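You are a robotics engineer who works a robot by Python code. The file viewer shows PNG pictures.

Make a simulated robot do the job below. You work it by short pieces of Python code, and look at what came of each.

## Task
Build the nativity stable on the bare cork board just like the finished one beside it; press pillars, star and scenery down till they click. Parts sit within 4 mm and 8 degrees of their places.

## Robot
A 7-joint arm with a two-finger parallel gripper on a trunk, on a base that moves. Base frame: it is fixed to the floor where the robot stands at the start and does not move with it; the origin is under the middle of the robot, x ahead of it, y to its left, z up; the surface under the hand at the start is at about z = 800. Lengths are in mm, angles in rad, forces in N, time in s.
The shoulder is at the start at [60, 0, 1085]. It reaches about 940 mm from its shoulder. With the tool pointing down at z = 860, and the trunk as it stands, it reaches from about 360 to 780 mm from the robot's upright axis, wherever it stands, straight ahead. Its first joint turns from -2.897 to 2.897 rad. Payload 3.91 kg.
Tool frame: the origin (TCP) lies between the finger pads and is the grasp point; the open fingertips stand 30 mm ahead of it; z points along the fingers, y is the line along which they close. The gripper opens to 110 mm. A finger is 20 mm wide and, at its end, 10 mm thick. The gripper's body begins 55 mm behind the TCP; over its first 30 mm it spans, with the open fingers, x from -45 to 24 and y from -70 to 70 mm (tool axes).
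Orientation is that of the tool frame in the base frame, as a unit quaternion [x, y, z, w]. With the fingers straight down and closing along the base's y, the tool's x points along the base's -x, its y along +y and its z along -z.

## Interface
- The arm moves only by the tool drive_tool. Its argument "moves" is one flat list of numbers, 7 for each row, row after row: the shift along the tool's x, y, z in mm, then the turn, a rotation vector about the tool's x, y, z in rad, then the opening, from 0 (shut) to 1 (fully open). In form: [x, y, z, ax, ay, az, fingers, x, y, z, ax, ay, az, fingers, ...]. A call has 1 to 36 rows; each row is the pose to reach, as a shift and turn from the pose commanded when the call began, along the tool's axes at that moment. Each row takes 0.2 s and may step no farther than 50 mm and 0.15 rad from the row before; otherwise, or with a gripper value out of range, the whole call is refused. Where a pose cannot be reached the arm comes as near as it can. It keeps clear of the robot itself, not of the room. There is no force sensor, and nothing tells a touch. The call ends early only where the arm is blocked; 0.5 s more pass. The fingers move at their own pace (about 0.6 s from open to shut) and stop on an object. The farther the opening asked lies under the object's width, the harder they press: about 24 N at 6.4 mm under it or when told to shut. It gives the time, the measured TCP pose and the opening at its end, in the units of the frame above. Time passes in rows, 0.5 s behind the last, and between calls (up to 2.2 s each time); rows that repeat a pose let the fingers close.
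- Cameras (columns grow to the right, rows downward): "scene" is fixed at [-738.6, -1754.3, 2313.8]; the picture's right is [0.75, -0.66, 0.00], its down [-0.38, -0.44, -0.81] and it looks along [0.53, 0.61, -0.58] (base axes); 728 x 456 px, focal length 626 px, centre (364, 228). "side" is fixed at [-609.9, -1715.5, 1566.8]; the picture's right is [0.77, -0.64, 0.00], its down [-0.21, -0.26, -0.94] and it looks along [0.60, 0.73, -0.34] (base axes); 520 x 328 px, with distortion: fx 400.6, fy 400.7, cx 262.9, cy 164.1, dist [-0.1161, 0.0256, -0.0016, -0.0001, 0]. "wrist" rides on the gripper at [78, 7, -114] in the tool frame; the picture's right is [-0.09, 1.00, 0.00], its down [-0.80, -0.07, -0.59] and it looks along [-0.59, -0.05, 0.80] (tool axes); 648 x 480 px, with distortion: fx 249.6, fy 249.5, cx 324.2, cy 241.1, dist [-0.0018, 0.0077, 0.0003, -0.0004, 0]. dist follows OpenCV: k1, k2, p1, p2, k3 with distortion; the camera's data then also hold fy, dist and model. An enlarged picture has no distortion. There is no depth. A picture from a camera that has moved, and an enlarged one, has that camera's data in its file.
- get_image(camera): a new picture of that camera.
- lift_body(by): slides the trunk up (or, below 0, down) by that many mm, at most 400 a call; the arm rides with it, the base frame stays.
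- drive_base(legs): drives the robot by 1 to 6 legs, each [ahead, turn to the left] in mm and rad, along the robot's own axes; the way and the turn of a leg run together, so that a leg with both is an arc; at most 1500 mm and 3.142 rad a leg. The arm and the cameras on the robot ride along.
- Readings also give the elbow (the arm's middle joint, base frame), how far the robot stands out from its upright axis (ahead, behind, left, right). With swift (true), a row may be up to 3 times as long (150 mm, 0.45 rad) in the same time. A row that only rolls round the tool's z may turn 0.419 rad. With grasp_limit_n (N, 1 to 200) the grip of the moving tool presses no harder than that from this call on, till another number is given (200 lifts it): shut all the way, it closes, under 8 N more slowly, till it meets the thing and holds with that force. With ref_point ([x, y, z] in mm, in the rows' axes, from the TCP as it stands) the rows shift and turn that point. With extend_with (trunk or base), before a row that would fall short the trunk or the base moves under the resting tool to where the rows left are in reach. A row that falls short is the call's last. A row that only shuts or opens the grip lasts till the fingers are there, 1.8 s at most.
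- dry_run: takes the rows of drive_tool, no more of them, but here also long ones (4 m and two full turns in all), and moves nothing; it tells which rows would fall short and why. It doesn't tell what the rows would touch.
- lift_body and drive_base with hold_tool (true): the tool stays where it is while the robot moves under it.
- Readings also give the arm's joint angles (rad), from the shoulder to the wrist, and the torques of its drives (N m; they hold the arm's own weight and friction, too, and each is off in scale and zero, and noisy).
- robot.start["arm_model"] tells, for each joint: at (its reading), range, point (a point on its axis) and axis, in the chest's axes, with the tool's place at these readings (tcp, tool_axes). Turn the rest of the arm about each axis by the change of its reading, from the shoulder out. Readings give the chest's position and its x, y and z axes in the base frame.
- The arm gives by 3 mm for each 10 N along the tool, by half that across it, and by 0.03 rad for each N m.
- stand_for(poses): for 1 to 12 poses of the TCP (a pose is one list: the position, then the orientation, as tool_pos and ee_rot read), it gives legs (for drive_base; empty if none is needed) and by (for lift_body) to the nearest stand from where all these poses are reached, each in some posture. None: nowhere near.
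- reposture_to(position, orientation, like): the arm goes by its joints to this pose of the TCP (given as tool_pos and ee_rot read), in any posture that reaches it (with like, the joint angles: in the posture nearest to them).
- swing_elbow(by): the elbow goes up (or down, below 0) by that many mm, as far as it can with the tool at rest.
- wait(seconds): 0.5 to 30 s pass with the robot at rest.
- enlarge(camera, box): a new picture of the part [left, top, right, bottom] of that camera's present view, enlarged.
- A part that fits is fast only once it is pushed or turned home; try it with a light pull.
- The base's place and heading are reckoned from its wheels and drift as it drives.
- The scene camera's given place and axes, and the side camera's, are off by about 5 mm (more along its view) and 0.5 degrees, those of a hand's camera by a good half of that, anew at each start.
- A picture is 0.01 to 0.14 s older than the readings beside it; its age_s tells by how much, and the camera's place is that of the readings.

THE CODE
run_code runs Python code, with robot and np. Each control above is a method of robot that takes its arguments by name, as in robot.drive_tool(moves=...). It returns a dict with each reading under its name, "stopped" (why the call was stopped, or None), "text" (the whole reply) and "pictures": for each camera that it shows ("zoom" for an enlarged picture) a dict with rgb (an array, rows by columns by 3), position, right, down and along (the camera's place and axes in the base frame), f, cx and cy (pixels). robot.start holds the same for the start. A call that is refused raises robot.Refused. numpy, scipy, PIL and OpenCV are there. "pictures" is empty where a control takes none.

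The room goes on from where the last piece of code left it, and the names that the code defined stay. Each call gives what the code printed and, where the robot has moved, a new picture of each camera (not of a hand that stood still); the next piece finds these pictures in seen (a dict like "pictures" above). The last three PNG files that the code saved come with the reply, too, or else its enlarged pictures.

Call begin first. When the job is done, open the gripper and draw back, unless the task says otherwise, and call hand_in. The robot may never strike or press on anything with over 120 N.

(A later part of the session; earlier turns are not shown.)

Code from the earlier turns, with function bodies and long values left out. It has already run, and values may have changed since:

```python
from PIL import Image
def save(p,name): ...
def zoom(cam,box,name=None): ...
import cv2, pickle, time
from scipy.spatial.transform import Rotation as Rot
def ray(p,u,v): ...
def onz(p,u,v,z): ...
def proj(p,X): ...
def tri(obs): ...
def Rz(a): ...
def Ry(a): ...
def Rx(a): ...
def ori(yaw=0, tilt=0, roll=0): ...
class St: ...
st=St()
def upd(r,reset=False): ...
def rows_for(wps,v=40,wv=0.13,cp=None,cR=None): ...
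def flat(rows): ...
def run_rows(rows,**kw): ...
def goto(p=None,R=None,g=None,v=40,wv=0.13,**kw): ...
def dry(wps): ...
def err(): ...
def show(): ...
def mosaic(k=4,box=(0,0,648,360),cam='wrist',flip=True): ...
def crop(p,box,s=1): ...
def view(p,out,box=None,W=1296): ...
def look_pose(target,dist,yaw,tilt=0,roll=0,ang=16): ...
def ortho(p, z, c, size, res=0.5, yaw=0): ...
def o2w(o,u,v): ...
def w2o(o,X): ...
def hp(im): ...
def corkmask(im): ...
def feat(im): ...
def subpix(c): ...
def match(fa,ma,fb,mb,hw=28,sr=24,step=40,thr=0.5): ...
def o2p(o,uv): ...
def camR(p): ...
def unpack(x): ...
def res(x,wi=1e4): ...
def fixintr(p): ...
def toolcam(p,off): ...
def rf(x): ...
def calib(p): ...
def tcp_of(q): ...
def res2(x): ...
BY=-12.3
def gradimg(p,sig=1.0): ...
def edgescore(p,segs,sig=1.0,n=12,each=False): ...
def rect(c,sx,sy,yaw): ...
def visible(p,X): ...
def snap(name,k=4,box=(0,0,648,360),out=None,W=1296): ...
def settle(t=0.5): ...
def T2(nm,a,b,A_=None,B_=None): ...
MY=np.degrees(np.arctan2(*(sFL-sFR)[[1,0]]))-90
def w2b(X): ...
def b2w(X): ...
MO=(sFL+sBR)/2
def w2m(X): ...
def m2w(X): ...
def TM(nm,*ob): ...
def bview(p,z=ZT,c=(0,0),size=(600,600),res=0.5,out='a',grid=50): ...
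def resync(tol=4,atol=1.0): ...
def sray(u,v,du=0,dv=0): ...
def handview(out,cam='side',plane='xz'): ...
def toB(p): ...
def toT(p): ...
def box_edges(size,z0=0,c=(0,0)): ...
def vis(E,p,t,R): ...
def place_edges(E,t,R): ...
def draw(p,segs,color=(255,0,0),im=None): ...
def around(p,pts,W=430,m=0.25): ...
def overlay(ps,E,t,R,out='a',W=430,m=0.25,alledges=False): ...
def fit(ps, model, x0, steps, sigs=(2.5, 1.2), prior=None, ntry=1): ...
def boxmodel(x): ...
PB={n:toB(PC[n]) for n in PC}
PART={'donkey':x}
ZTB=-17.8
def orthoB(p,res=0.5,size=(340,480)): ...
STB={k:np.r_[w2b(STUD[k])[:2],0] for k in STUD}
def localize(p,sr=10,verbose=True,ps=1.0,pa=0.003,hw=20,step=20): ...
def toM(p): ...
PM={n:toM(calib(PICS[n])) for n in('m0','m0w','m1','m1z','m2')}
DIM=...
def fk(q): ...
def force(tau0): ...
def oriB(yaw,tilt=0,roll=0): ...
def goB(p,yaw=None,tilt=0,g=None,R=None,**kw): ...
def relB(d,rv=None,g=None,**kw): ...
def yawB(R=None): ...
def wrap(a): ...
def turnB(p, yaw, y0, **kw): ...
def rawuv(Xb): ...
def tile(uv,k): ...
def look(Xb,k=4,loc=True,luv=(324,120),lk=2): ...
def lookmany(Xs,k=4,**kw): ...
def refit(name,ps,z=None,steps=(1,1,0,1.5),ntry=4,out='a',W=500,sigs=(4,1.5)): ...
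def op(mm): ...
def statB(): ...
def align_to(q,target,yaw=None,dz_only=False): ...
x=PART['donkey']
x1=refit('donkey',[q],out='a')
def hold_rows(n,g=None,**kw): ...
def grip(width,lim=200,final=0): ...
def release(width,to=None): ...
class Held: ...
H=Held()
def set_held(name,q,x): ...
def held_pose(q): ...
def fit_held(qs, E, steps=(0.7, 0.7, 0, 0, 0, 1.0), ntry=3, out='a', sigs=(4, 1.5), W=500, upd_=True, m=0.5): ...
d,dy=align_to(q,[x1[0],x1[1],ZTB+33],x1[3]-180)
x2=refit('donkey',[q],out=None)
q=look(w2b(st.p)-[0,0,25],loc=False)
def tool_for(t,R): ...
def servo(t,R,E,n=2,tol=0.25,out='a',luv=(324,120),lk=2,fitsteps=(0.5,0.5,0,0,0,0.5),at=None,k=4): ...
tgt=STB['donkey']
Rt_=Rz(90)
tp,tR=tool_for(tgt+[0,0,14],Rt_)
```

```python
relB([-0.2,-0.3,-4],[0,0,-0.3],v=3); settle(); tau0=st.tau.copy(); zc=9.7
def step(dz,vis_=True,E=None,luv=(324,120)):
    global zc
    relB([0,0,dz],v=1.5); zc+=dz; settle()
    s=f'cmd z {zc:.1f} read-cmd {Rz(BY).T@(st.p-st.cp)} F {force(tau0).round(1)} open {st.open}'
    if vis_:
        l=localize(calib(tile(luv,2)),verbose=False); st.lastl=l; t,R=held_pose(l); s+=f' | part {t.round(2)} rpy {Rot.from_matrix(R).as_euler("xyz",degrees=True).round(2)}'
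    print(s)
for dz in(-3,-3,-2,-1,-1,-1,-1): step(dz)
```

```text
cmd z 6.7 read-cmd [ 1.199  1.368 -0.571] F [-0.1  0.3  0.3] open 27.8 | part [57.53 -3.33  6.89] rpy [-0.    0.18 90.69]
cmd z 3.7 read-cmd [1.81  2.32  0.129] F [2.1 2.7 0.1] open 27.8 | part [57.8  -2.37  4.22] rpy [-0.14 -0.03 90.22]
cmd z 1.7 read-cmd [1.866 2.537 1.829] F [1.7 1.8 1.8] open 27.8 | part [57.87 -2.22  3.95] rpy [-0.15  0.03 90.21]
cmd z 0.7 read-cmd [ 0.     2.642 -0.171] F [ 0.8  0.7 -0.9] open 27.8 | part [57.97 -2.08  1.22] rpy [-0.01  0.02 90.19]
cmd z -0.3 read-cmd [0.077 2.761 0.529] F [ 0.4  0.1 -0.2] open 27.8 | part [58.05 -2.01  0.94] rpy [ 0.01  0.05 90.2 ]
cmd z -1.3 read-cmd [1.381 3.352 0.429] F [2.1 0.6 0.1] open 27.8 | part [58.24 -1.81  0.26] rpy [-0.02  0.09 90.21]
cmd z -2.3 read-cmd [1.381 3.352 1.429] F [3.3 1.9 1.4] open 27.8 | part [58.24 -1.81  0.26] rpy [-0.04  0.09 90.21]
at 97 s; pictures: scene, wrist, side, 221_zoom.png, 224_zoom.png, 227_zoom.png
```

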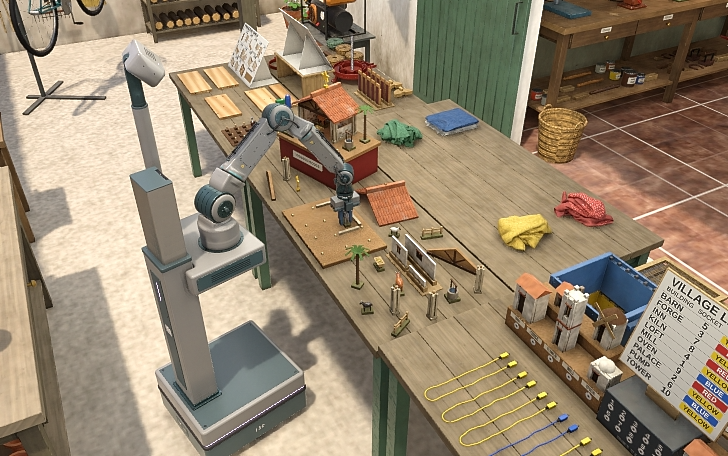

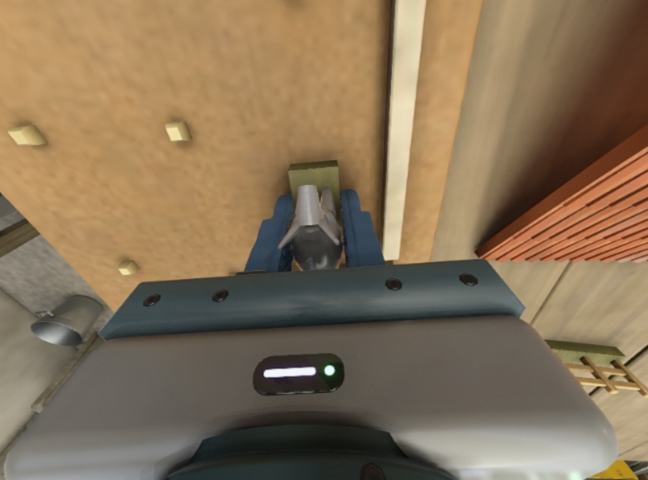

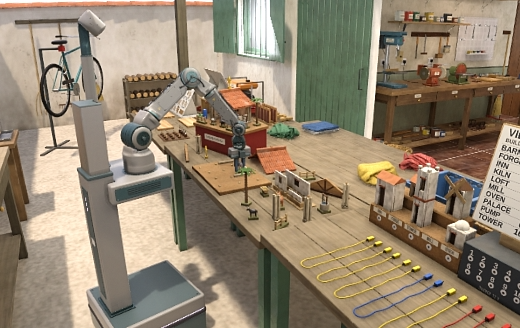

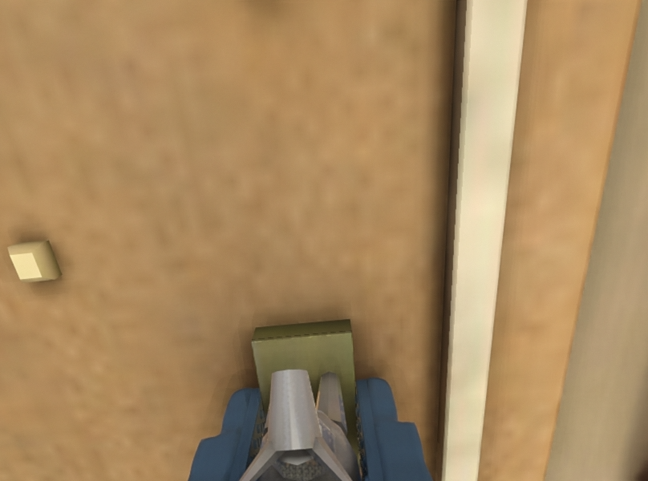

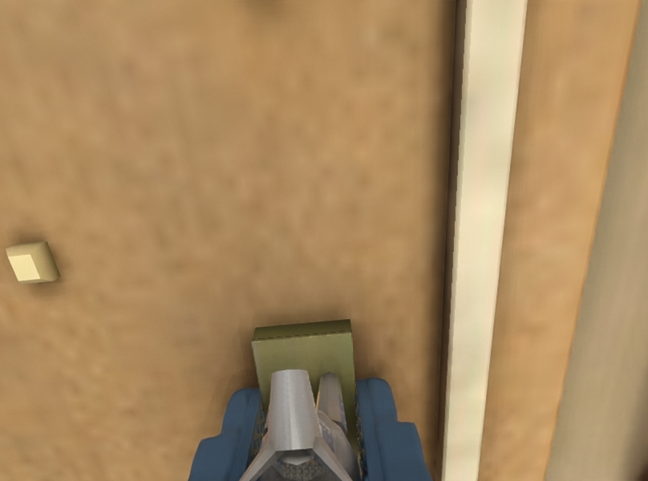

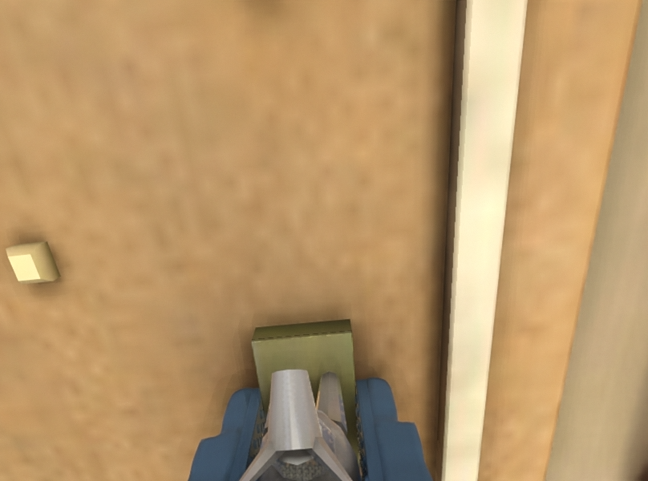

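```python
def blank(): Image.fromarray(np.zeros((8,8,3),np.uint8)).save('a.png')
for dz in(-2,2,2,1,1,1): step(dz)
blank()
```

```text
cmd z -4.3 read-cmd [1.381 3.352 3.429] F [3.3 2.6 4.8] open 27.8 | part [58.27 -1.8   0.33] rpy [-0.08  0.09 90.23]
cmd z -2.3 read-cmd [1.381 3.352 1.429] F [3.1 2.3 3.3] open 27.8 | part [58.24 -1.8   0.26] rpy [-0.04  0.05 90.21]
cmd z -0.3 read-cmd [ 1.381  3.352 -0.571] F [ 2.9  2.5 -1.4] open 27.8 | part [58.24 -1.8   0.28] rpy [-0.04  0.06 90.21]
cmd z 0.7 read-cmd [ 1.381  3.352 -1.571] F [ 2.8  2.6 -3.4] open 27.8 | part [58.27 -1.79  0.34] rpy [-0.06  0.08 90.23]
cmd z 1.7 read-cmd [ 1.381  3.352 -2.571] F [ 2.9  2.8 -5.2] open 27.8 | part [58.23 -1.81  0.28] rpy [-0.04  0.08 90.21]
cmd z 2.7 read-cmd [0.519 2.141 0.629] F [ 0.4  1.5 -0. ] open 27.8 | part [57.77 -2.32  4.22] rpy [-0.07  0.03 90.21]
at 103 s; pictures: scene, wrist, side, a.png
```

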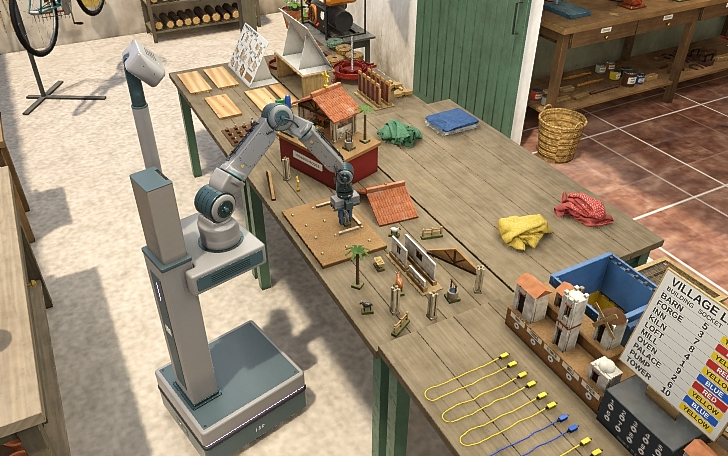

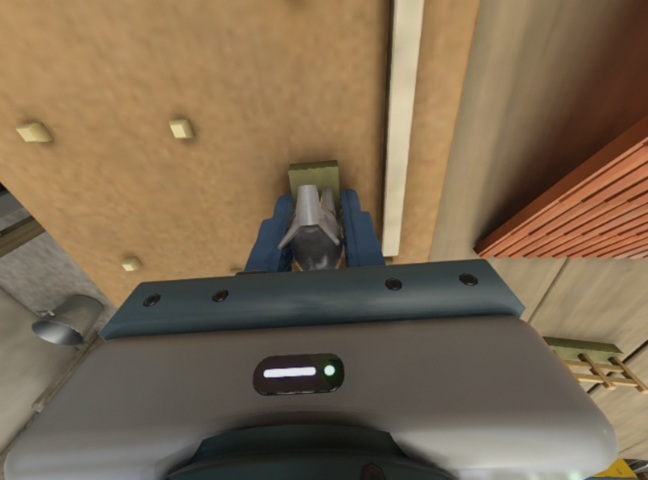

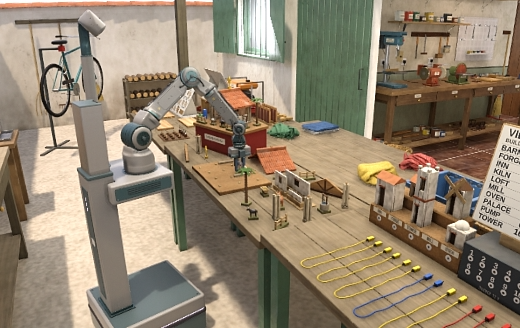

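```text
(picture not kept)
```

```python
for dz in(-4,-3,2): step(dz)
release(28,46); relB([0,0,10],v=5); relB([0,0,75],v=25); settle()
def check(name,stud,yaw,size=None,out='a',z=0,luv=(324,120),free=True,k=4):
    size=DIM[name] if size is None else size
    c=np.array(STB[stud] if isinstance(stud,str) else stud,float)
    q=look(c+[0,0,z+8],luv=luv,k=k); E=box_edges(size)
    ims=[overlay([q],E,c+[0,0,z],Rz(yaw),out=None,W=500,m=0.3)]
    # height only, with x,y,yaw at their nominal values
    sc=[(edgescore(q,place_edges(E,c+[0,0,z+h],Rz(yaw))[vis(E,q,c,Rz(yaw))],1.5,16),h) for h in np.arange(-2,6,0.1)]
    print(name,'best height over seat %.1f'%max(sc)[1])
    if out: Image.fromarray(np.hstack(ims)).save(out+'.png')
    return q
q=check('donkey','donkey',90)
```

```text
cmd z -1.3 read-cmd [-0.238  2.795  0.529] F [ 3.   2.8 -0.1] open 27.8 | part [57.96 -2.1   0.22] rpy [-0.1  -0.04 90.24]
cmd z -4.3 read-cmd [-0.14   2.816  3.429] F [2.4 1.9 5. ] open 27.8 | part [57.98 -2.1   0.16] rpy [-0.08  0.02 90.24]
cmd z -2.3 read-cmd [-0.14   2.816  1.429] F [0.9 1.3 2.9] open 27.8 | part [57.97 -2.09  0.21] rpy [-0.07  0.01 90.22]
released: opening 46.0
loc n 161 res mm 0.03 d [-0.93 -0.08 -0.68] [-0.03  0.01 -0.01]
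donkey best height over seat 1.4
at 111 s; pictures: scene, wrist, side, a.png
```

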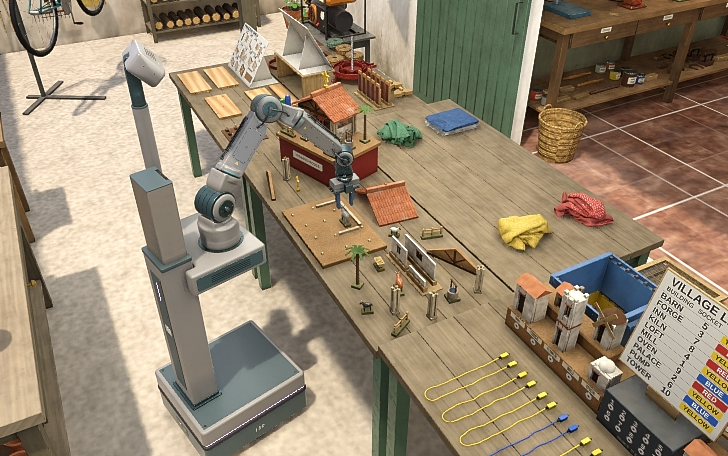

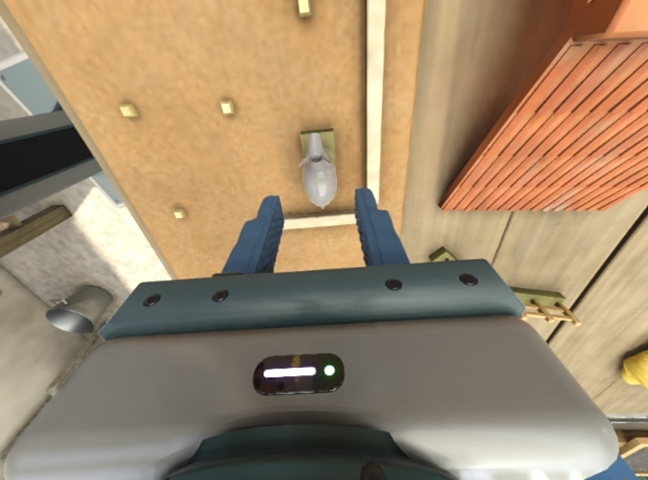

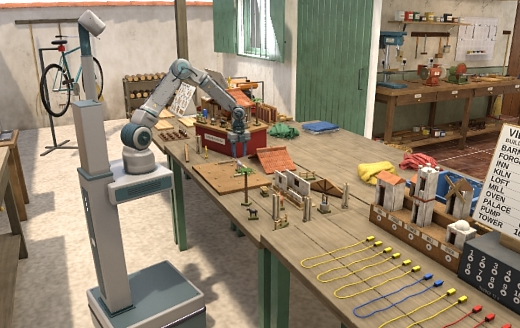

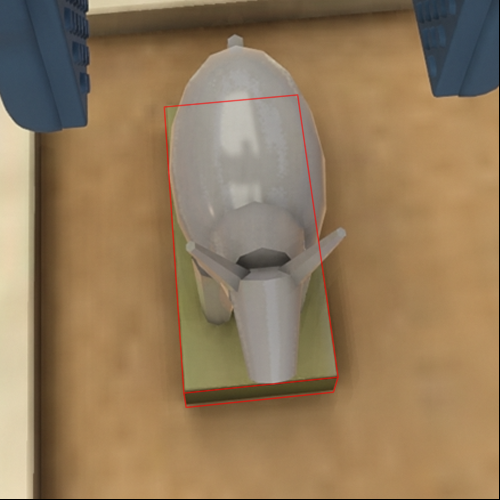

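```python
DIM.update({k:(28,28,12) for k in('P1','P2','P3','P4')}); DIM['star']=(16,16,12)
def onB(p,u,v,z): return onz(toB(p),u,v,z)
def sv(n,W=1600):
    p=PB[n]; return crop(p,(0,0,p['rgb'].shape[1],p['rgb'].shape[0]),W/p['rgb'].shape[1])
r0,r1,r2=sv('R0'),sv('R1'),sv('R2'); l0,l1=sv('L0',1296),sv('L1',1296)
def from_edge(a,b,W_,cam):
    d=b-a; yw=np.degrees(np.arctan2(d[1],d[0])); n_=np.array([-d[1],d[0],0])/np.linalg.norm(d[:2]); 
    if n_@(cam-a)>0: n_=-n_
    c=(a+b)/2+n_*W_/2; return np.array([c[0],c[1],ZTB,yw,np.linalg.norm(d[:2]),W_,12])
def edge_init(p,a,b,W_,z=ZTB): return from_edge(onz(p,*a,z),onz(p,*b,z),W_,p['position'])
PART['P1']=edge_init(l0,(449,516),(501,481),28)
PART['P2']=edge_init(r0,(1172,461),(1204,493),28)
PART['P3']=edge_init(r1,(972,358),(992,389),28)
PART['P4']=edge_init(r1,(811,190),(842,191),28)
PART['palm']=edge_init(r2,(1090,353),(1141,380),36)
PART['star']=edge_init(l0,(681,500),(715,508),16)
ims=[]
for k,nn in dict(P1=('L0','L1'),P2=('R0','R1'),P3=('R0','R1'),P4=('R0','R1'),palm=('R0','R2'),star=('L0','L1'),well=('R1','R2'),sheep=('R0','R1')).items():
    print(PART[k].round(1),end=' -> '); pp=[PB[n] for n in nn]; PART[k]=refit(k,pp,out=None,sigs=(2.5,1.2)); ims.append(overlay(pp,*boxmodel(PART[k]),out=None,W=190,m=0.5))
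Image.fromarray(np.vstack([np.hstack(ims[:4]),np.hstack(ims[4:])])).save('a.png')
def TB(nm,*ob):
    X,r=tri(list(ob)); print(nm,X.round(1),r); return X
TB('back wall top near R',(r0,983,226),(r1,776,251)); TB('back wall top near L',(r0,746,327),(r1,454,361),(r2,835,516))
TB('left wall top near L',(r0,755,395),(r1,429,451),(r2,947,518)); TB('left wall top near R',(r0,897,329),(r1,621,376),(r2,874,326))
TB('low wall top near L',(r0,920,359),(r1,679,400),(r2,855,331)); TB('low wall top near R',(r0,1029,304),(r1,825,343),(r2,813,213))
TB('roof corner',(r0,467,532),(r1,167,547)); TB('roof corner2',(r0,467,329),(r1,245,310))
TB('gableR end',(r0,747,312),(r2,682,545)); TB('gableR other end',(r0,895,173),(r1,758,155))
```

```text
[-11.7 461.7 -17.8 -44.4  27.1  28.   12. ] -> P1 [-11.19 460.15 -17.8  -51.59] score 9.9
[ -16.5 -537.7  -17.8 -179.4   25.5   28.    12. ] -> P2 [ -15.42 -535.03  -17.8  -179.27] score 10.8
[  81.4 -618.5  -17.8  179.7   26.5   28.    12. ] -> P3 [  82.41 -618.81  -17.8   178.81] score 11.2
[ 305.4 -579.2  -17.8 -115.7   29.1   28.    12. ] -> P4 [ 303.02 -579.21  -17.8  -122.63] score 9.8
[ -68.4 -354.1  -17.8  129.9   35.9   36.    12. ] -> palm [ -67.45 -353.43  -17.8   126.66] score 17.3
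[ -4.3 348.7 -17.8 -97.3  15.8  16.   12. ] -> star [ -4.58 348.9  -17.8  -99.33] score 13.7
[ 202.4 -572.4  -17.8   82.5   45.2   38.    12. ] -> well [ 205.16 -572.41  -17.8    82.45] score 12.9
[ 205.4 -151.4  -17.8  -45.8   45.2   21.3   12. ] -> sheep [ 204.47 -150.06  -17.8   -46.14] score 15.8
back wall top near R [ 178.4 -482.2   79.3] [[0.1, 0.2], [-0.1, -0.3]]
back wall top near L [ 177.1 -278.    80.8] [[-0.9, 1.0], [-0.6, 0.1], [-1.1, -2.4]]
left wall top near L [ 127.2 -263.1   81.3] [[0.6, 1.4], [-1.4, -0.6], [-1.2, -1.0]]
left wall top near R [ 127.4 -366.7   82.5] [[0.2, -0.3], [-1.1, 1.8], [-1.4, -0.9]]
low wall top near L [ 126.6 -392.5   29.9] [[1.0, -0.1], [-0.6, 0.0], [-0.2, 0.6]]
low wall top near R [ 126.4 -496.    31.8] [[0.6, 0.2], [-0.1, -0.8], [0.2, 0.5]]
roof corner [182.  -67.9 -17.4] [[0.2, 0.6], [-0.1, -0.6]]
roof corner2 [361.2 -85.1 -18.5] [[0.1, 0.3], [-0.1, -0.3]]
gableR end [ 259.3 -307.5  -14.6] [[-0.2, 0.1], [-0.1, -0.4]]
gableR other end [ 358.1 -529.2  -15. ] [[-0.4, -1.0], [0.3, 1.2]]
at 111 s; pictures: a.png
```

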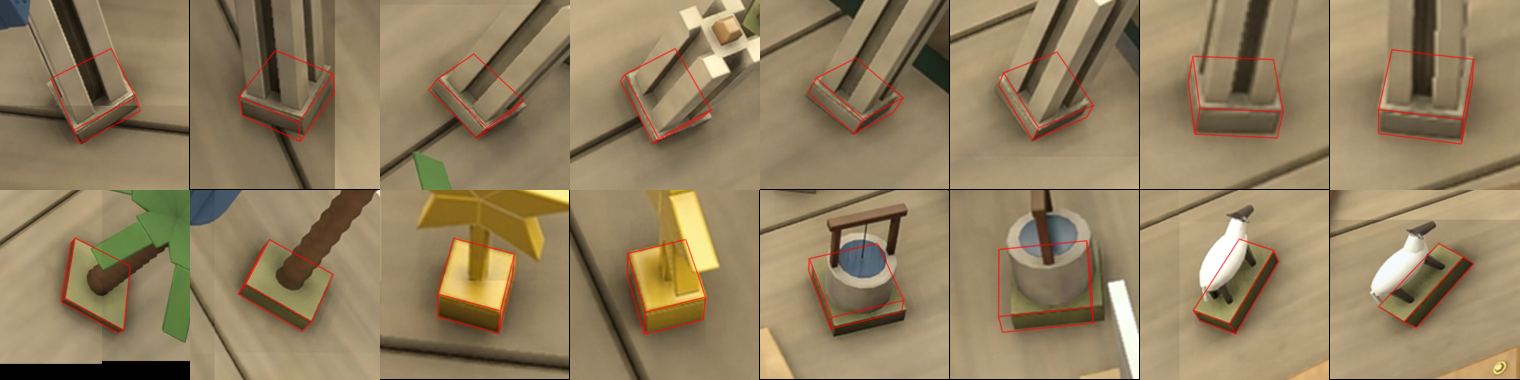

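```python
ims=[]
def pil_crop(p,c,z0,W=520):
    return around(p,[[c[0]+a,c[1]+b,z0+z] for a in(-16,16) for b in(-16,16) for z in(0,120)],W,0.05)
ims=[pil_crop(PB['R0'],PART['P2'],ZTB)['rgb'],pil_crop(PB['R1'],PART['P2'],ZTB)['rgb'],pil_crop(PB['R1'],PART['P3'],ZTB)['rgb'],pil_crop(PB['m1'],PART['P1'],ZTB)['rgb'],pil_crop(PM['m1z'],STB['pFR'],0)['rgb'],pil_crop(PM['m0'],STB['pFL'],0)['rgb']]
Image.fromarray(np.vstack([np.hstack(ims[:3]),np.hstack(ims[3:])])).save('a.png')
```

```text
at 111 s; pictures: a.png
```

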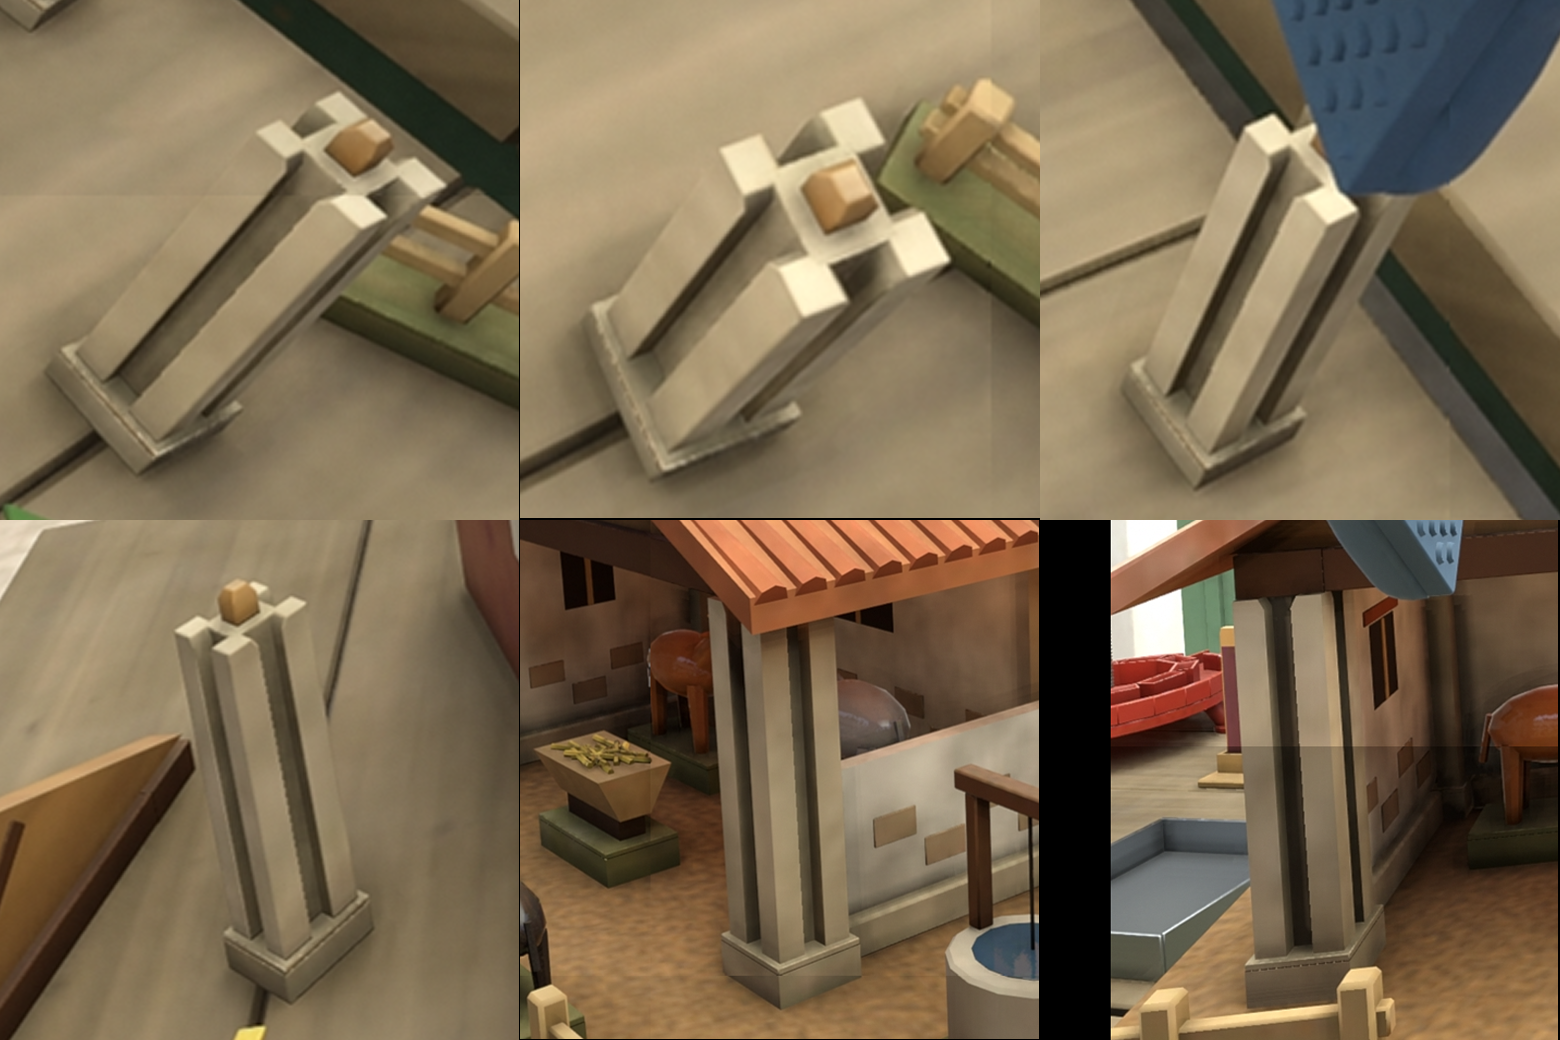

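```python
def surf(lo,hi,s=5):
    ax=[np.linspace(a,b,max(2,int(np.ceil((b-a)/s))+1)) for a,b in zip(lo,hi)]
    G=np.stack(np.meshgrid(*ax,indexing='ij'),-1).reshape(-1,3)
    return G[((G==lo)|(G==hi)).any(1)]
def cyl(r,z0,z1,s=6):
    return np.array([[r*np.cos(a),r*np.sin(a),z] for a in np.arange(0,6.28,s/r) for z in np.arange(z0,z1+1,s)])
HB=np.vstack([surf([-24,-56,-105],[24,56,-54]),surf([-45,-35,-100],[-24,35,-58]),cyl(37,-140,-105),cyl(50,-250,-140),surf([36,-4,-146],[104,24,-125]),surf([70,-4,-146],[104,24,-104])])
def handpts(o):
    P=[HB]
    for s_ in(1,-1):
        for lo,hi in(([-10,o/2,12],[10,o/2+10,30]),([-11,o/2,-65],[11,o/2+16,12])):
            p_=surf(lo,hi,4); p_[:,1]*=s_; P.append(p_)
    return np.vstack(P)
HGT=dict(donkey=78,ox=75,manger=40,well=78,sheep=52,goat=60,fence1=55,fence2=55,P1=121,P2=121,P3=121,P4=121,star=82)
OBS={}
def setobs(name,x,z0=ZTB):
    L,W_,_=DIM[name]; ex=dict(donkey=(30,6),ox=(30,4),sheep=(16,0),goat=(20,0),manger=(2,6),star=(-2,44)).get(name,(0,0))
    if name=='palm': OBS[name]=[(x[0],x[1],x[3],36,36,z0,z0+12),(x[0],x[1],x[3],14,14,z0,z0+160),(x[0],x[1],0,86,86,z0+148,z0+173),(x[0],x[1],45,86,86,z0+148,z0+173)]
    else: OBS[name]=[(x[0],x[1],x[3],L+ex[0],W_+ex[1],z0,z0+HGT[name])]
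PART['star'][3]=-9.33
for k in PART: setobs(k,PART[k])
setobs('donkey',[*STB['donkey'][:2],0,90],0)
OBS['wallB']=[(180.5,-380,90,205,6,ZTB,81)]; OBS['wallL']=[(130,-315,90,105,6,ZTB,81)]; OBS['wallR']=[(129.5,-444,90,105,6,ZTB,31)]
OBS['rack']=[(155,-380,90,270,88,ZTB,ZTB+22)]
OBS['gableR']=[(317,-415,-66,246,20,ZTB,62)]
gl=(w2b([450,257,800])+w2b([563,474,800]))/2; OBS['gableL']=[(gl[0],gl[1],74.7,246,20,ZTB,62)]; print(gl)
OBS['roof']=[(285,66,-5.5,182,288,ZTB,30),(285,66,-5.5,182,150,ZTB,65),(285,66,-5.5,182,50,ZTB,100)]
mc=w2b(MO); myb=MY-BY
def mb(x,y,L,W_,z0,z1): c=w2b(m2w([x,y,0])); return (c[0],c[1],myb,L,W_,140+z0,140+z1)
OBS['model']=[mb(0,0,280,420,-158,0),mb(0,0,250,400,0,80),mb(45,50,182,290,0,225),mb(45,50,20,60,0,300),mb(88,-155,95,95,0,175)]
OBS['sills']=[(105,50,90,192,12,0,12),(45,160,0,92,12,0,12),(45,-60,0,92,12,0,12)]
OBS['board']=[(0,0,0,278,418,ZTB,0)]
OBS['table']=[(300,0,0,926,1400,-60,ZTB)]; OBS['table2']=[(200,-1200,0,900,1040,-60,ZTB+70)]
def sdf(P,b):
    x,y,yw,L,W_,z0,z1=b; Q=(P-[x,y,(z0+z1)/2])@Rz(yw); d=np.abs(Q)-[L/2,W_/2,(z1-z0)/2]
    return np.linalg.norm(np.maximum(d,0),axis=1)+np.minimum(d.max(1),0)
def clear(tp,tR,o,ignore=(),extra=None,n=3):
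    P=handpts(o); P=P if extra is None else np.vstack([P,extra]); P=P@tR.T+tp
    r=sorted((min(sdf(P,b).min() for b in v),k) for k,v in OBS.items() if k not in ignore)
    return [(k,round(float(d_),1)) for d_,k in r[:n]]
def reach(poses):
    r=robot.stand_for(poses=[[float(a) for a in list(b2w(p))+list(Rot.from_matrix(Rz(BY)@R).as_quat())] for p,R in poses]); return r['text']
for k,tg,hd in(('manger','manger',90),('ox','ox',-90),('sheep','sheep',-90),('goat','goat',90)):
    x=PART[k]
    for gy in(x[3],x[3]-180):
        gy=wrap(gy); py=wrap(gy-x[3]+hd)
        print(k,'pick yaw %.0f'%gy,clear([x[0],x[1],ZTB+33],ori(gy),DIM[k][1]+18,(k,'table')),'place yaw %.0f'%py,clear(STB[tg]+[0,0,33],ori(py),DIM[k][1]+16,(k,'board')))
print(reach([([52,-448,15],ori(73)),([52,-299,15],ori(82)),([204,-150,15],ori(-46))]))
```

```text
[-101.529  438.252  -17.57 ]
manger pick yaw 82 [('wallL', 16.3), ('rack', 18.9), ('palm', 20.3)] place yaw 90 [('donkey', 9.0), ('table', 20.8), ('sills', 73.5)]
manger pick yaw -98 [('wallL', 16.3), ('rack', 18.9), ('palm', 20.3)] place yaw -90 [('donkey', 9.0), ('table', 20.8), ('sills', 73.5)]
ox pick yaw 73 [('P2', 16.1), ('rack', 17.6), ('wallR', 33.1)] place yaw -90 [('sills', 9.1), ('table', 20.8), ('donkey', 21.3)]
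ox pick yaw -107 [('rack', 17.6), ('wallR', 33.1), ('palm', 34.4)] place yaw 90 [('sills', 9.1), ('table', 20.8), ('donkey', 38.9)]
sheep pick yaw -46 [('board', 32.1), ('roof', 44.3), ('rack', 62.1)] place yaw -90 [('table', 20.8), ('donkey', 77.3), ('sills', 104.6)]
sheep pick yaw 134 [('board', 32.1), ('roof', 44.3), ('rack', 62.1)] place yaw 90 [('table', 20.8), ('donkey', 77.3), ('sills', 104.6)]
goat pick yaw 160 [('P2', 16.0), ('palm', 31.7), ('ox', 77.8)] place yaw 90 [('table', 20.8), ('sills', 56.7), ('donkey', 77.3)]
goat pick yaw -20 [('palm', 31.7), ('P2', 32.2), ('ox', 74.5)] place yaw -90 [('table', 20.8), ('sills', 56.7), ('donkey', 77.3)]
legs: [[0.0, -0.785], [106.1, 0.0], [0.0, 0.785]]
by: 0.0
at 111 s; pictures: scene, wrist, side
```

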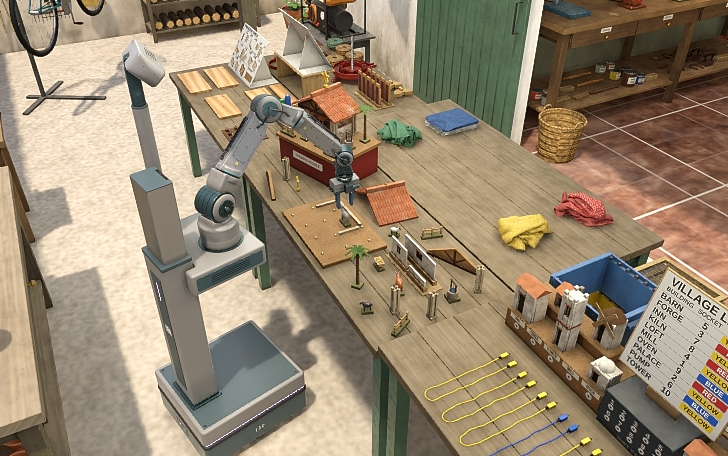

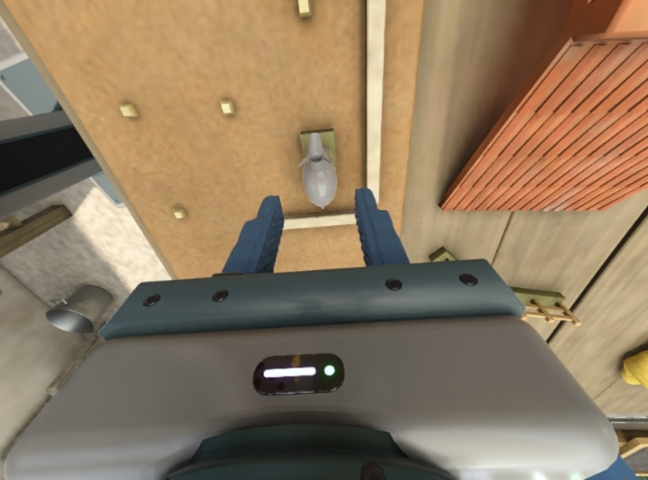

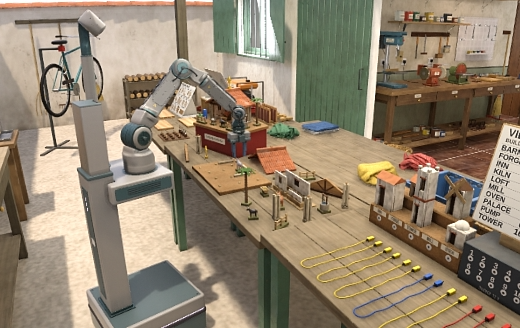

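```python
def pillar_edges(w=24,pw=8,h=110,fw=28):
    E=[box_edges((fw,fw,12))]
    for a in(1,-1):
        for b in(1,-1):
            c=(a*(w-pw)/2,b*(w-pw)/2); e=box_edges((pw,pw,h-12),12,c)
            for ed in e:
                top=ed[0][2]>h-1 and ed[1][2]>h-1; vert=abs(ed[0][2]-ed[1][2])>50
                outer=abs(abs(ed[0][0])-w/2)<0.01 and abs(abs(ed[1][0])-w/2)<0.01 or abs(abs(ed[0][1])-w/2)<0.01 and abs(abs(ed[1][1])-w/2)<0.01
                if top and outer: E.append(ed[None])
                elif vert and abs(abs(ed[0][0])-w/2)<0.01 and abs(abs(ed[0][1])-w/2)<0.01: E.append(ed[None])
    return np.vstack(E)
x=PART['P1']
goB([20,150,190],-60,g=op(60)); goB([x[0]-10,x[1],190],-20); settle(); statB()
q1=look([x[0],x[1],60],k=3,loc=False)
goB([x[0],x[1],160],43); settle(); statB()
q2=look([x[0],x[1],70],k=3,loc=False)
pm=lambda y:(pillar_edges(y[4],8,y[5],y[6]),np.array(y[:3]),Rz(y[3]))
ps=[q1,q2,PB['m1'],PB['L1']]
y,s_=fit(ps,pm,[x[0],x[1],ZTB,-48,24,110,28],[1,1,0,2,1,1,0.5],ntry=6,sigs=(3,1.2)); print(y,s_)
overlay(ps,*pm(y),W=400,m=0.15)
```

```text
TCP_b [-19.  462.6 193.7] cmd [-21.2 460.2 190. ] rot err [ 0.27 -0.32  0.03] open 59.9 q [-0.74  0.85 -0.25  1.11  0.2   1.2   1.06]
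TCP_b [-11.2 462.  159.9] cmd [-11.2 460.2 160. ] rot err [ 0.11  0.03 -0.1 ] open 59.9 q [-0.6   0.89 -0.    1.1   0.    1.14  0.06]
[-11.515 461.932 -17.8   -44.478  24.057 109.981  28.401] 49.79130620462251
at 117 s; pictures: scene, wrist, side, a.png
```

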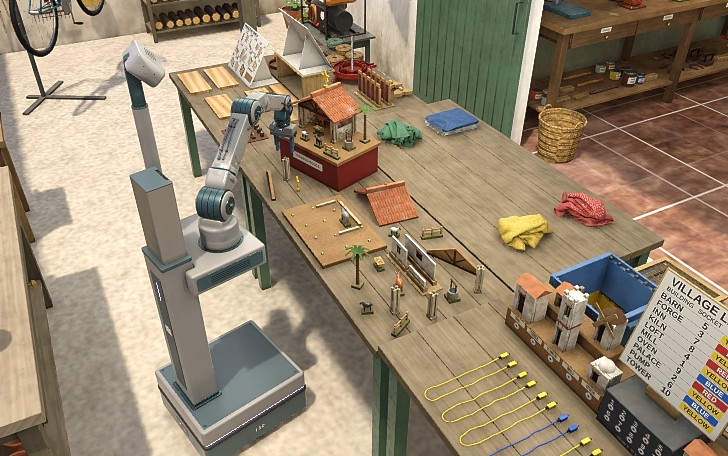

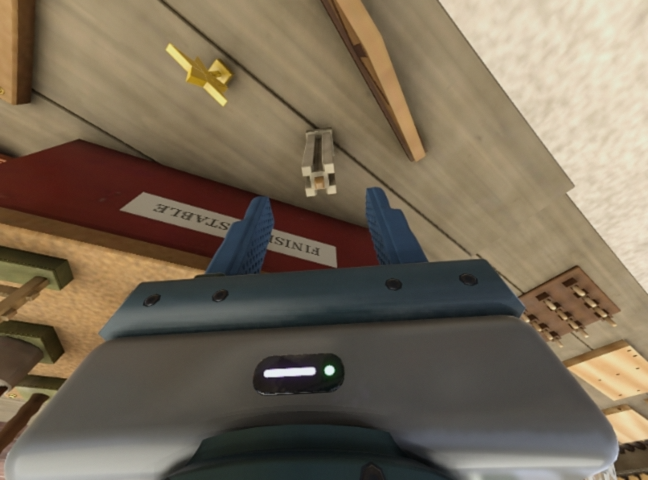

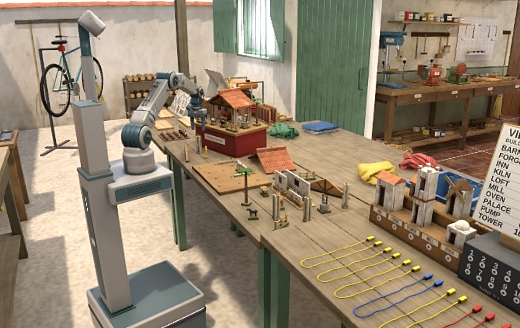

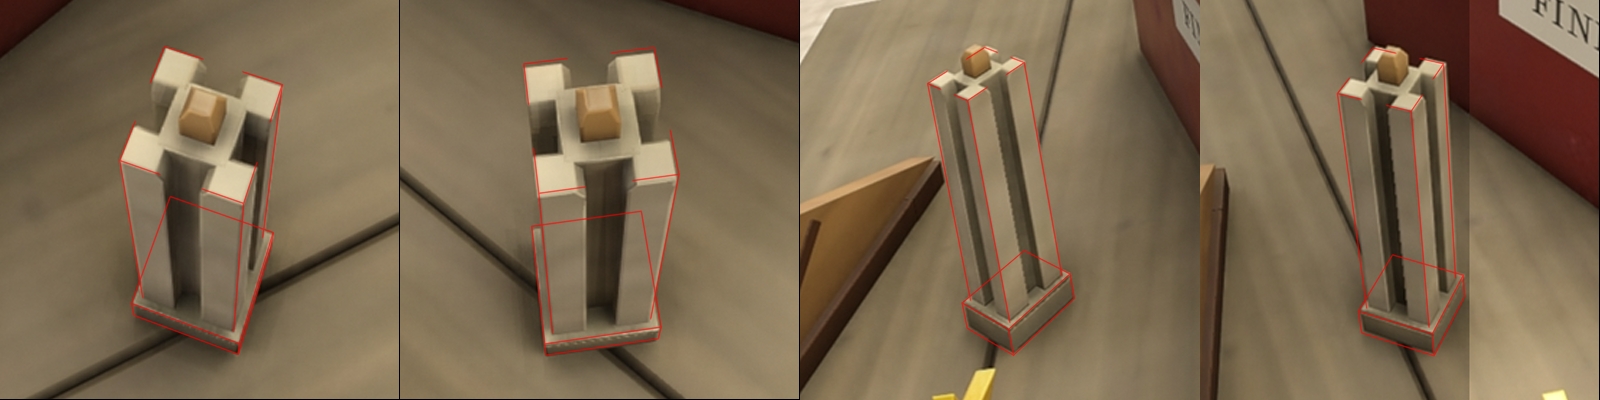

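```python
EP=pillar_edges()
EDG={k:box_edges(v) for k,v in DIM.items()}; EDG.update({k:EP for k in('P1','P2','P3','P4')})
def refitE(name,qs,steps=(0.8,0.8,0,1.0),ntry=3,out='a',sigs=(4,1.5),W=450,m=0.3):
    x=PART[name].copy(); E=EDG[name]; model=lambda y:(E,np.array(y[:3]),Rz(y[3]))
    y,s_=fit(qs,model,x[:4],steps,ntry=ntry,sigs=sigs); print(name,'fit',y.round(2),'moved',(y-x[:4]).round(2),'score %.1f'%s_); x[:4]=y
    im=overlay(qs,*model(y),out=out,W=W,m=m); st.ims.append(im); return x
def montage(out='a'):
    h=max(i.shape[0] for i in st.ims); Image.fromarray(np.hstack([np.pad(i,((0,h-i.shape[0]),(0,0),(0,0))) for i in st.ims])).save(out+'.png'); st.ims=[]
st.ims=[]
def descend_grip(name,gyaw_rel,gz,width,k=4,zl=8,loc=False,luv=(324,120),off=(0,0)):
    # from hover: measure, go down, measure again, close
    x=PART[name]; z0=x[2]
    tgt=lambda x:np.array([x[0],x[1],z0+gz])+Rz(x[3])@[off[0],off[1],0]
    settle(); q=look([x[0],x[1],z0+zl],k=k,loc=loc,luv=luv); x=refitE(name,[q],steps=(0.8,0.8,0,0),out=None)
    d,dy=align_to(q,tgt(x),x[3]+gyaw_rel); print('align',d.round(1),round(dy,2))
    assert np.hypot(*d[:2])<12 and abs(dy)<8
    relB([d[0],d[1],0],[0,0,dy],v=10); 
    if d[2]<-25: relB([0,0,d[2]+22],v=18); relB([0,0,-20],v=7)
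    else: relB([0,0,d[2]+2],v=7)
    settle(); q=look([x[0],x[1],z0+zl],k=k,loc=loc,luv=luv); x=refitE(name,[q],steps=(0.6,0.6,0,0),out=None)
    d,dy=align_to(q,tgt(x),x[3]+gyaw_rel); print('align',d.round(1),round(dy,2))
    assert np.linalg.norm(d)<6
    relB(d,[0,0,dy],v=3); grip(width); settle()
    q=look([x[0],x[1],z0+zl],k=k,loc=loc,luv=luv); tp,tR=tcp_of(q)
    PART[name]=x; x=x.copy(); x[3]=yawB(tR)-gyaw_rel; x[3]=PART[name][3]+wrap(x[3]-PART[name][3]); PART[name]=x
    x=refitE(name,[q],steps=(0.5,0.5,0,0),out=None); set_held(name,q,x); H.E=EDG[name]; H.w=width
    if name in OBS: del OBS[name]
    return q
PART['P1'][:4]=y[:4]
q=descend_grip('P1',90,95,24,k=3,zl=60)
relB([0,0,10],v=4); relB([0,0,100],v=25); settle()
q=look(w2b(st.p)-[0,0,35],k=3,loc=False); fit_held([q],EP,(0.3,0.3,0.3,0.3,0.3,0),out=None,upd_=False); montage()
```

```text
P1 fit [-12.3  461.43 -17.8  -44.48] moved [-0.78 -0.5   0.    0.  ] score 12.7
align [ -1.7  -0.9 -82.5] 2.67
P1 fit [-11.65 461.89 -17.8  -44.48] moved [-0.13 -0.04  0.    0.  ] score 11.8
align [ 1.2  0.3 -4.4] -0.26
grip: opening 23.8
P1 fit [-11.04 461.47 -17.8  -44.62] moved [ 0.61 -0.42  0.    0.  ] score 12.6
in tool [-0.9  -0.16 95.52]
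held shift [ 1.63  1.01 -0.01  0.47 -0.77  0.  ] pose [-10.09 463.35  91.52] rpy [  0.96  -0.18 -44.66] score 11.8
at 128 s; pictures: scene, wrist, side, a.png
```

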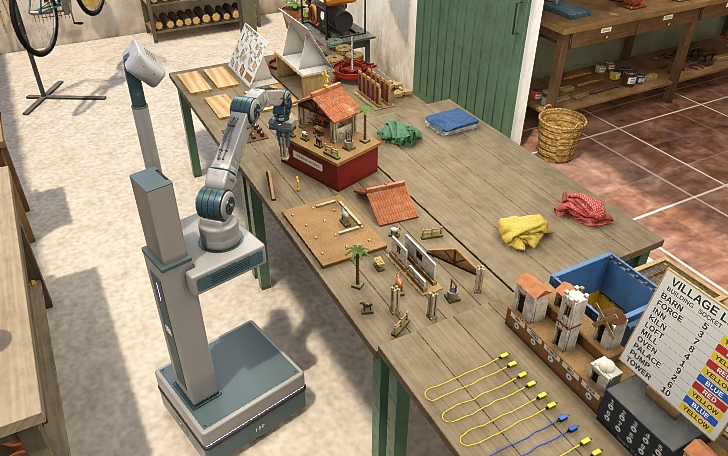

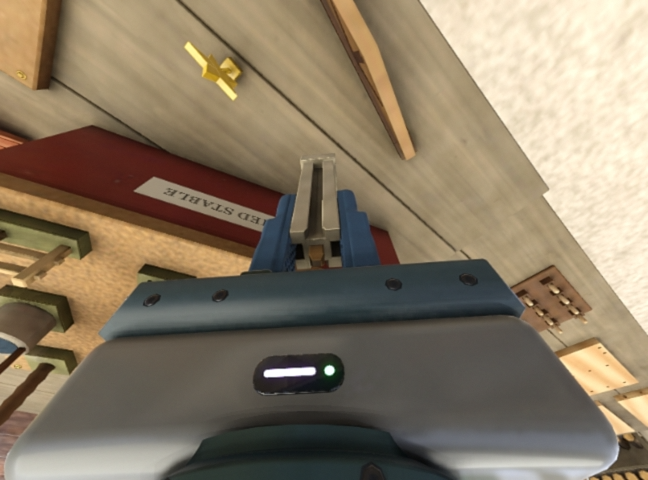

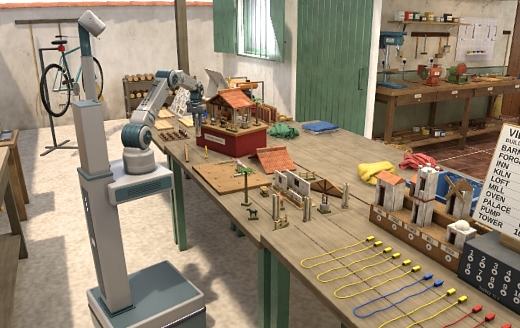

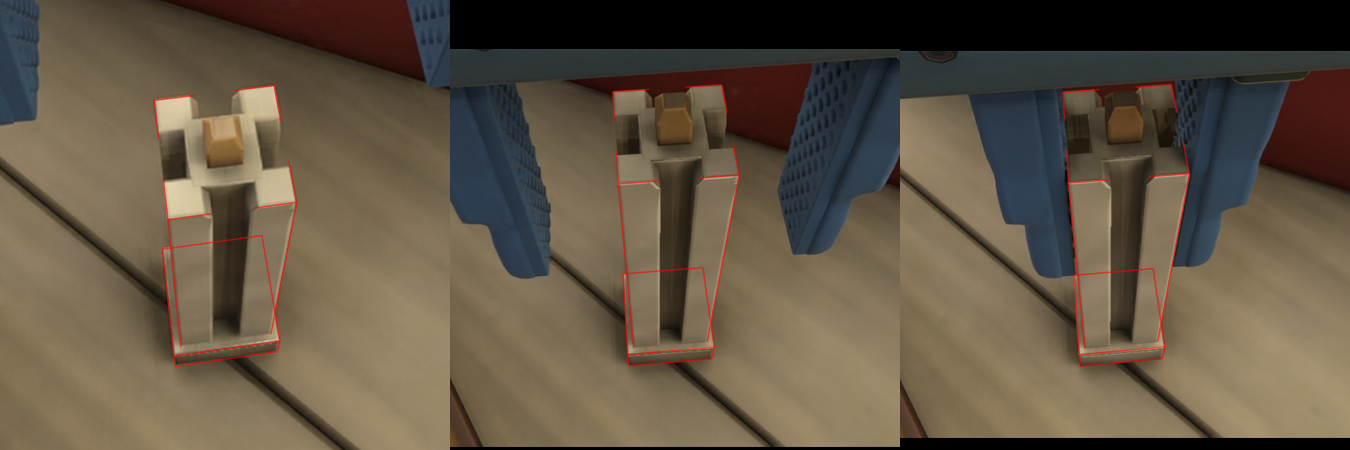

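```python
def held_view(q,W=450,m=0.3,pts=None,lines=True):
    t,R=held_pose(q); sg=place_edges(H.E,t,R); c=around(q,sg if pts is None else np.array(pts)@R.T+t,W,m)
    return cv2.addWeighted(draw(c,sg[vis(H.E,q,t,R)]),0.5,c['rgb'],0.5,0) if lines else c['rgb']
foot=[[a,b,z] for a in(-14,14) for b in(-14,14) for z in(0,12)]
q6=look(w2b(st.p)-[0,0,85],k=6,loc=False)
st.ims=[held_view(q,600,0.1),held_view(q6,600,0.2,foot)]; montage()
```

```text
at 128 s; pictures: a.png
```

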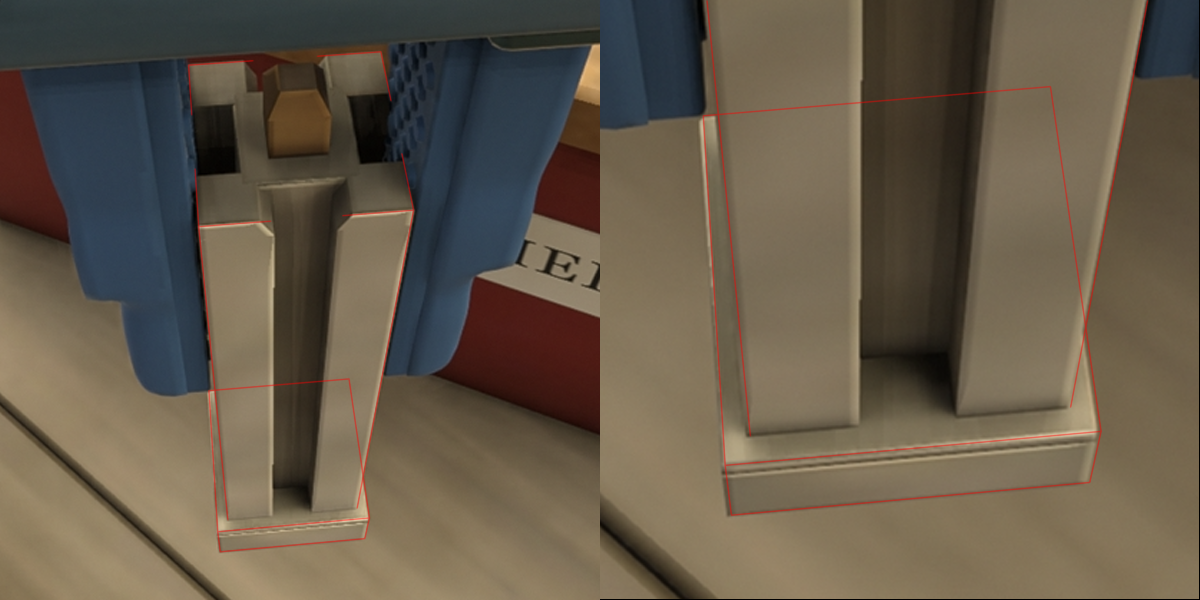

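```python
def where(luv=(324,120),lk=2,verbose=False):
    l=localize(calib(tile(luv,lk)),verbose=verbose); st.lastl=l
    if not l['loc']: print('WARNING not localised')
    return l
def servo(t,R,n=3,tol=0.35,luv=(324,120),lk=2,gain=0.85,atol=0.3):
    for i in range(n+1):
        settle(); l=where(luv,lk); tt,RR=held_pose(l)
        e=np.array(t)-tt; er=np.degrees(Rot.from_matrix(R@RR.T).as_rotvec()); print('  n',l['loc'],'error',e.round(2),er.round(2))
        if (np.abs(e[:2]).max()<tol and abs(e[2])<1.5 and np.abs(er).max()<atol) or i==n: break
        tp,tR=tcp_of(l); tp2,tR2=tool_for(t,R); g_=1 if i==0 else gain
        relB((tp2-tp)*g_,np.degrees(Rot.from_matrix(tR2@tR.T).as_rotvec())*g_,v=10)
    return tt,RR
def report(luv=(324,120),lk=2,tag=''):
    settle(); l=where(luv,lk); t,R=held_pose(l); print(tag,'part',t.round(2),'rpy',Rot.from_matrix(R).as_euler('xyz',degrees=True).round(2),'open',st.open,'n',l['loc']); return t,R
def press(tgt,znow,over=4.5,luv=(324,120),lk=2):
    relB([0,0,tgt[2]+5.5-znow],v=2); t,R=report(luv,lk,'engaged')
    e=np.array(tgt)-t
    if t[2]-tgt[2]>7.3 or np.abs(e[:2]).max()>2.2: print('NOT ENGAGED'); return False
    tau=st.tau.copy()
    relB([e[0]*0.6,e[1]*0.6,-(t[2]-tgt[2])-over],v=1.5); t,R=report(luv,lk,'pressed'); print('F',force(tau).round(1))
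    ok=abs(t[2]-tgt[2])<1.0
    relB([0,0,over-1.2],v=2)
    return ok
def carry_to(t,R,y0=None,h=60,hov=14,**kw):
    tp,tR=tool_for(np.array(t)+[0,0,h],R); goB(tp,R=tR,v=30,wv=0.1)
    tp,tR=tool_for(np.array(t)+[0,0,hov],R); goB(tp,R=tR,v=12)
tgt=STB['pBL']; Rt_=Rz(-90)
tp,tR=tool_for(tgt,Rt_); print(yawB(tR),clear(tp,tR,44))
goB([20,250,205],20,v=30); carry_to(tgt,Rt_)
tt,RR=servo(tgt+[0,0,14],Rt_)
ok=press(tgt,tt[2]); print(ok)
q=look(tgt+[0,0,40],k=3); st.ims=[held_view(q,600,0.1)]; montage()
```

```text
-1.4210854715202004e-14 [('model', 27.0), ('sills', 53.5), ('board', 65.5)]
  n 71 error [-1.42 -1.12  0.88] [-0.11  0.35 -0.18]
  n 76 error [ 0.33  0.09 -0.24] [ 0.14 -0.38 -0.17]
  n 77 error [ 0.25 -0.02  0.09] [ 0.17 -0.39  0.32]
  n 77 error [ 0.12 -0.85 -0.48] [-0.07  0.33 -0.18]
engaged part [104.84 160.42   5.52] rpy [  0.43   0.06 -89.82] open 23.8 n 70
pressed part [105.66 159.9   -0.86] rpy [  0.3   -0.19 -89.87] open 23.8 n 65
F [ 5.7 -1.4  3.7]
True
loc n 63 res mm 0.04 d [ 0.12  0.54 -0.35] [-0.21  0.07  0.01]
at 141 s; pictures: scene, wrist, side, a.png
```

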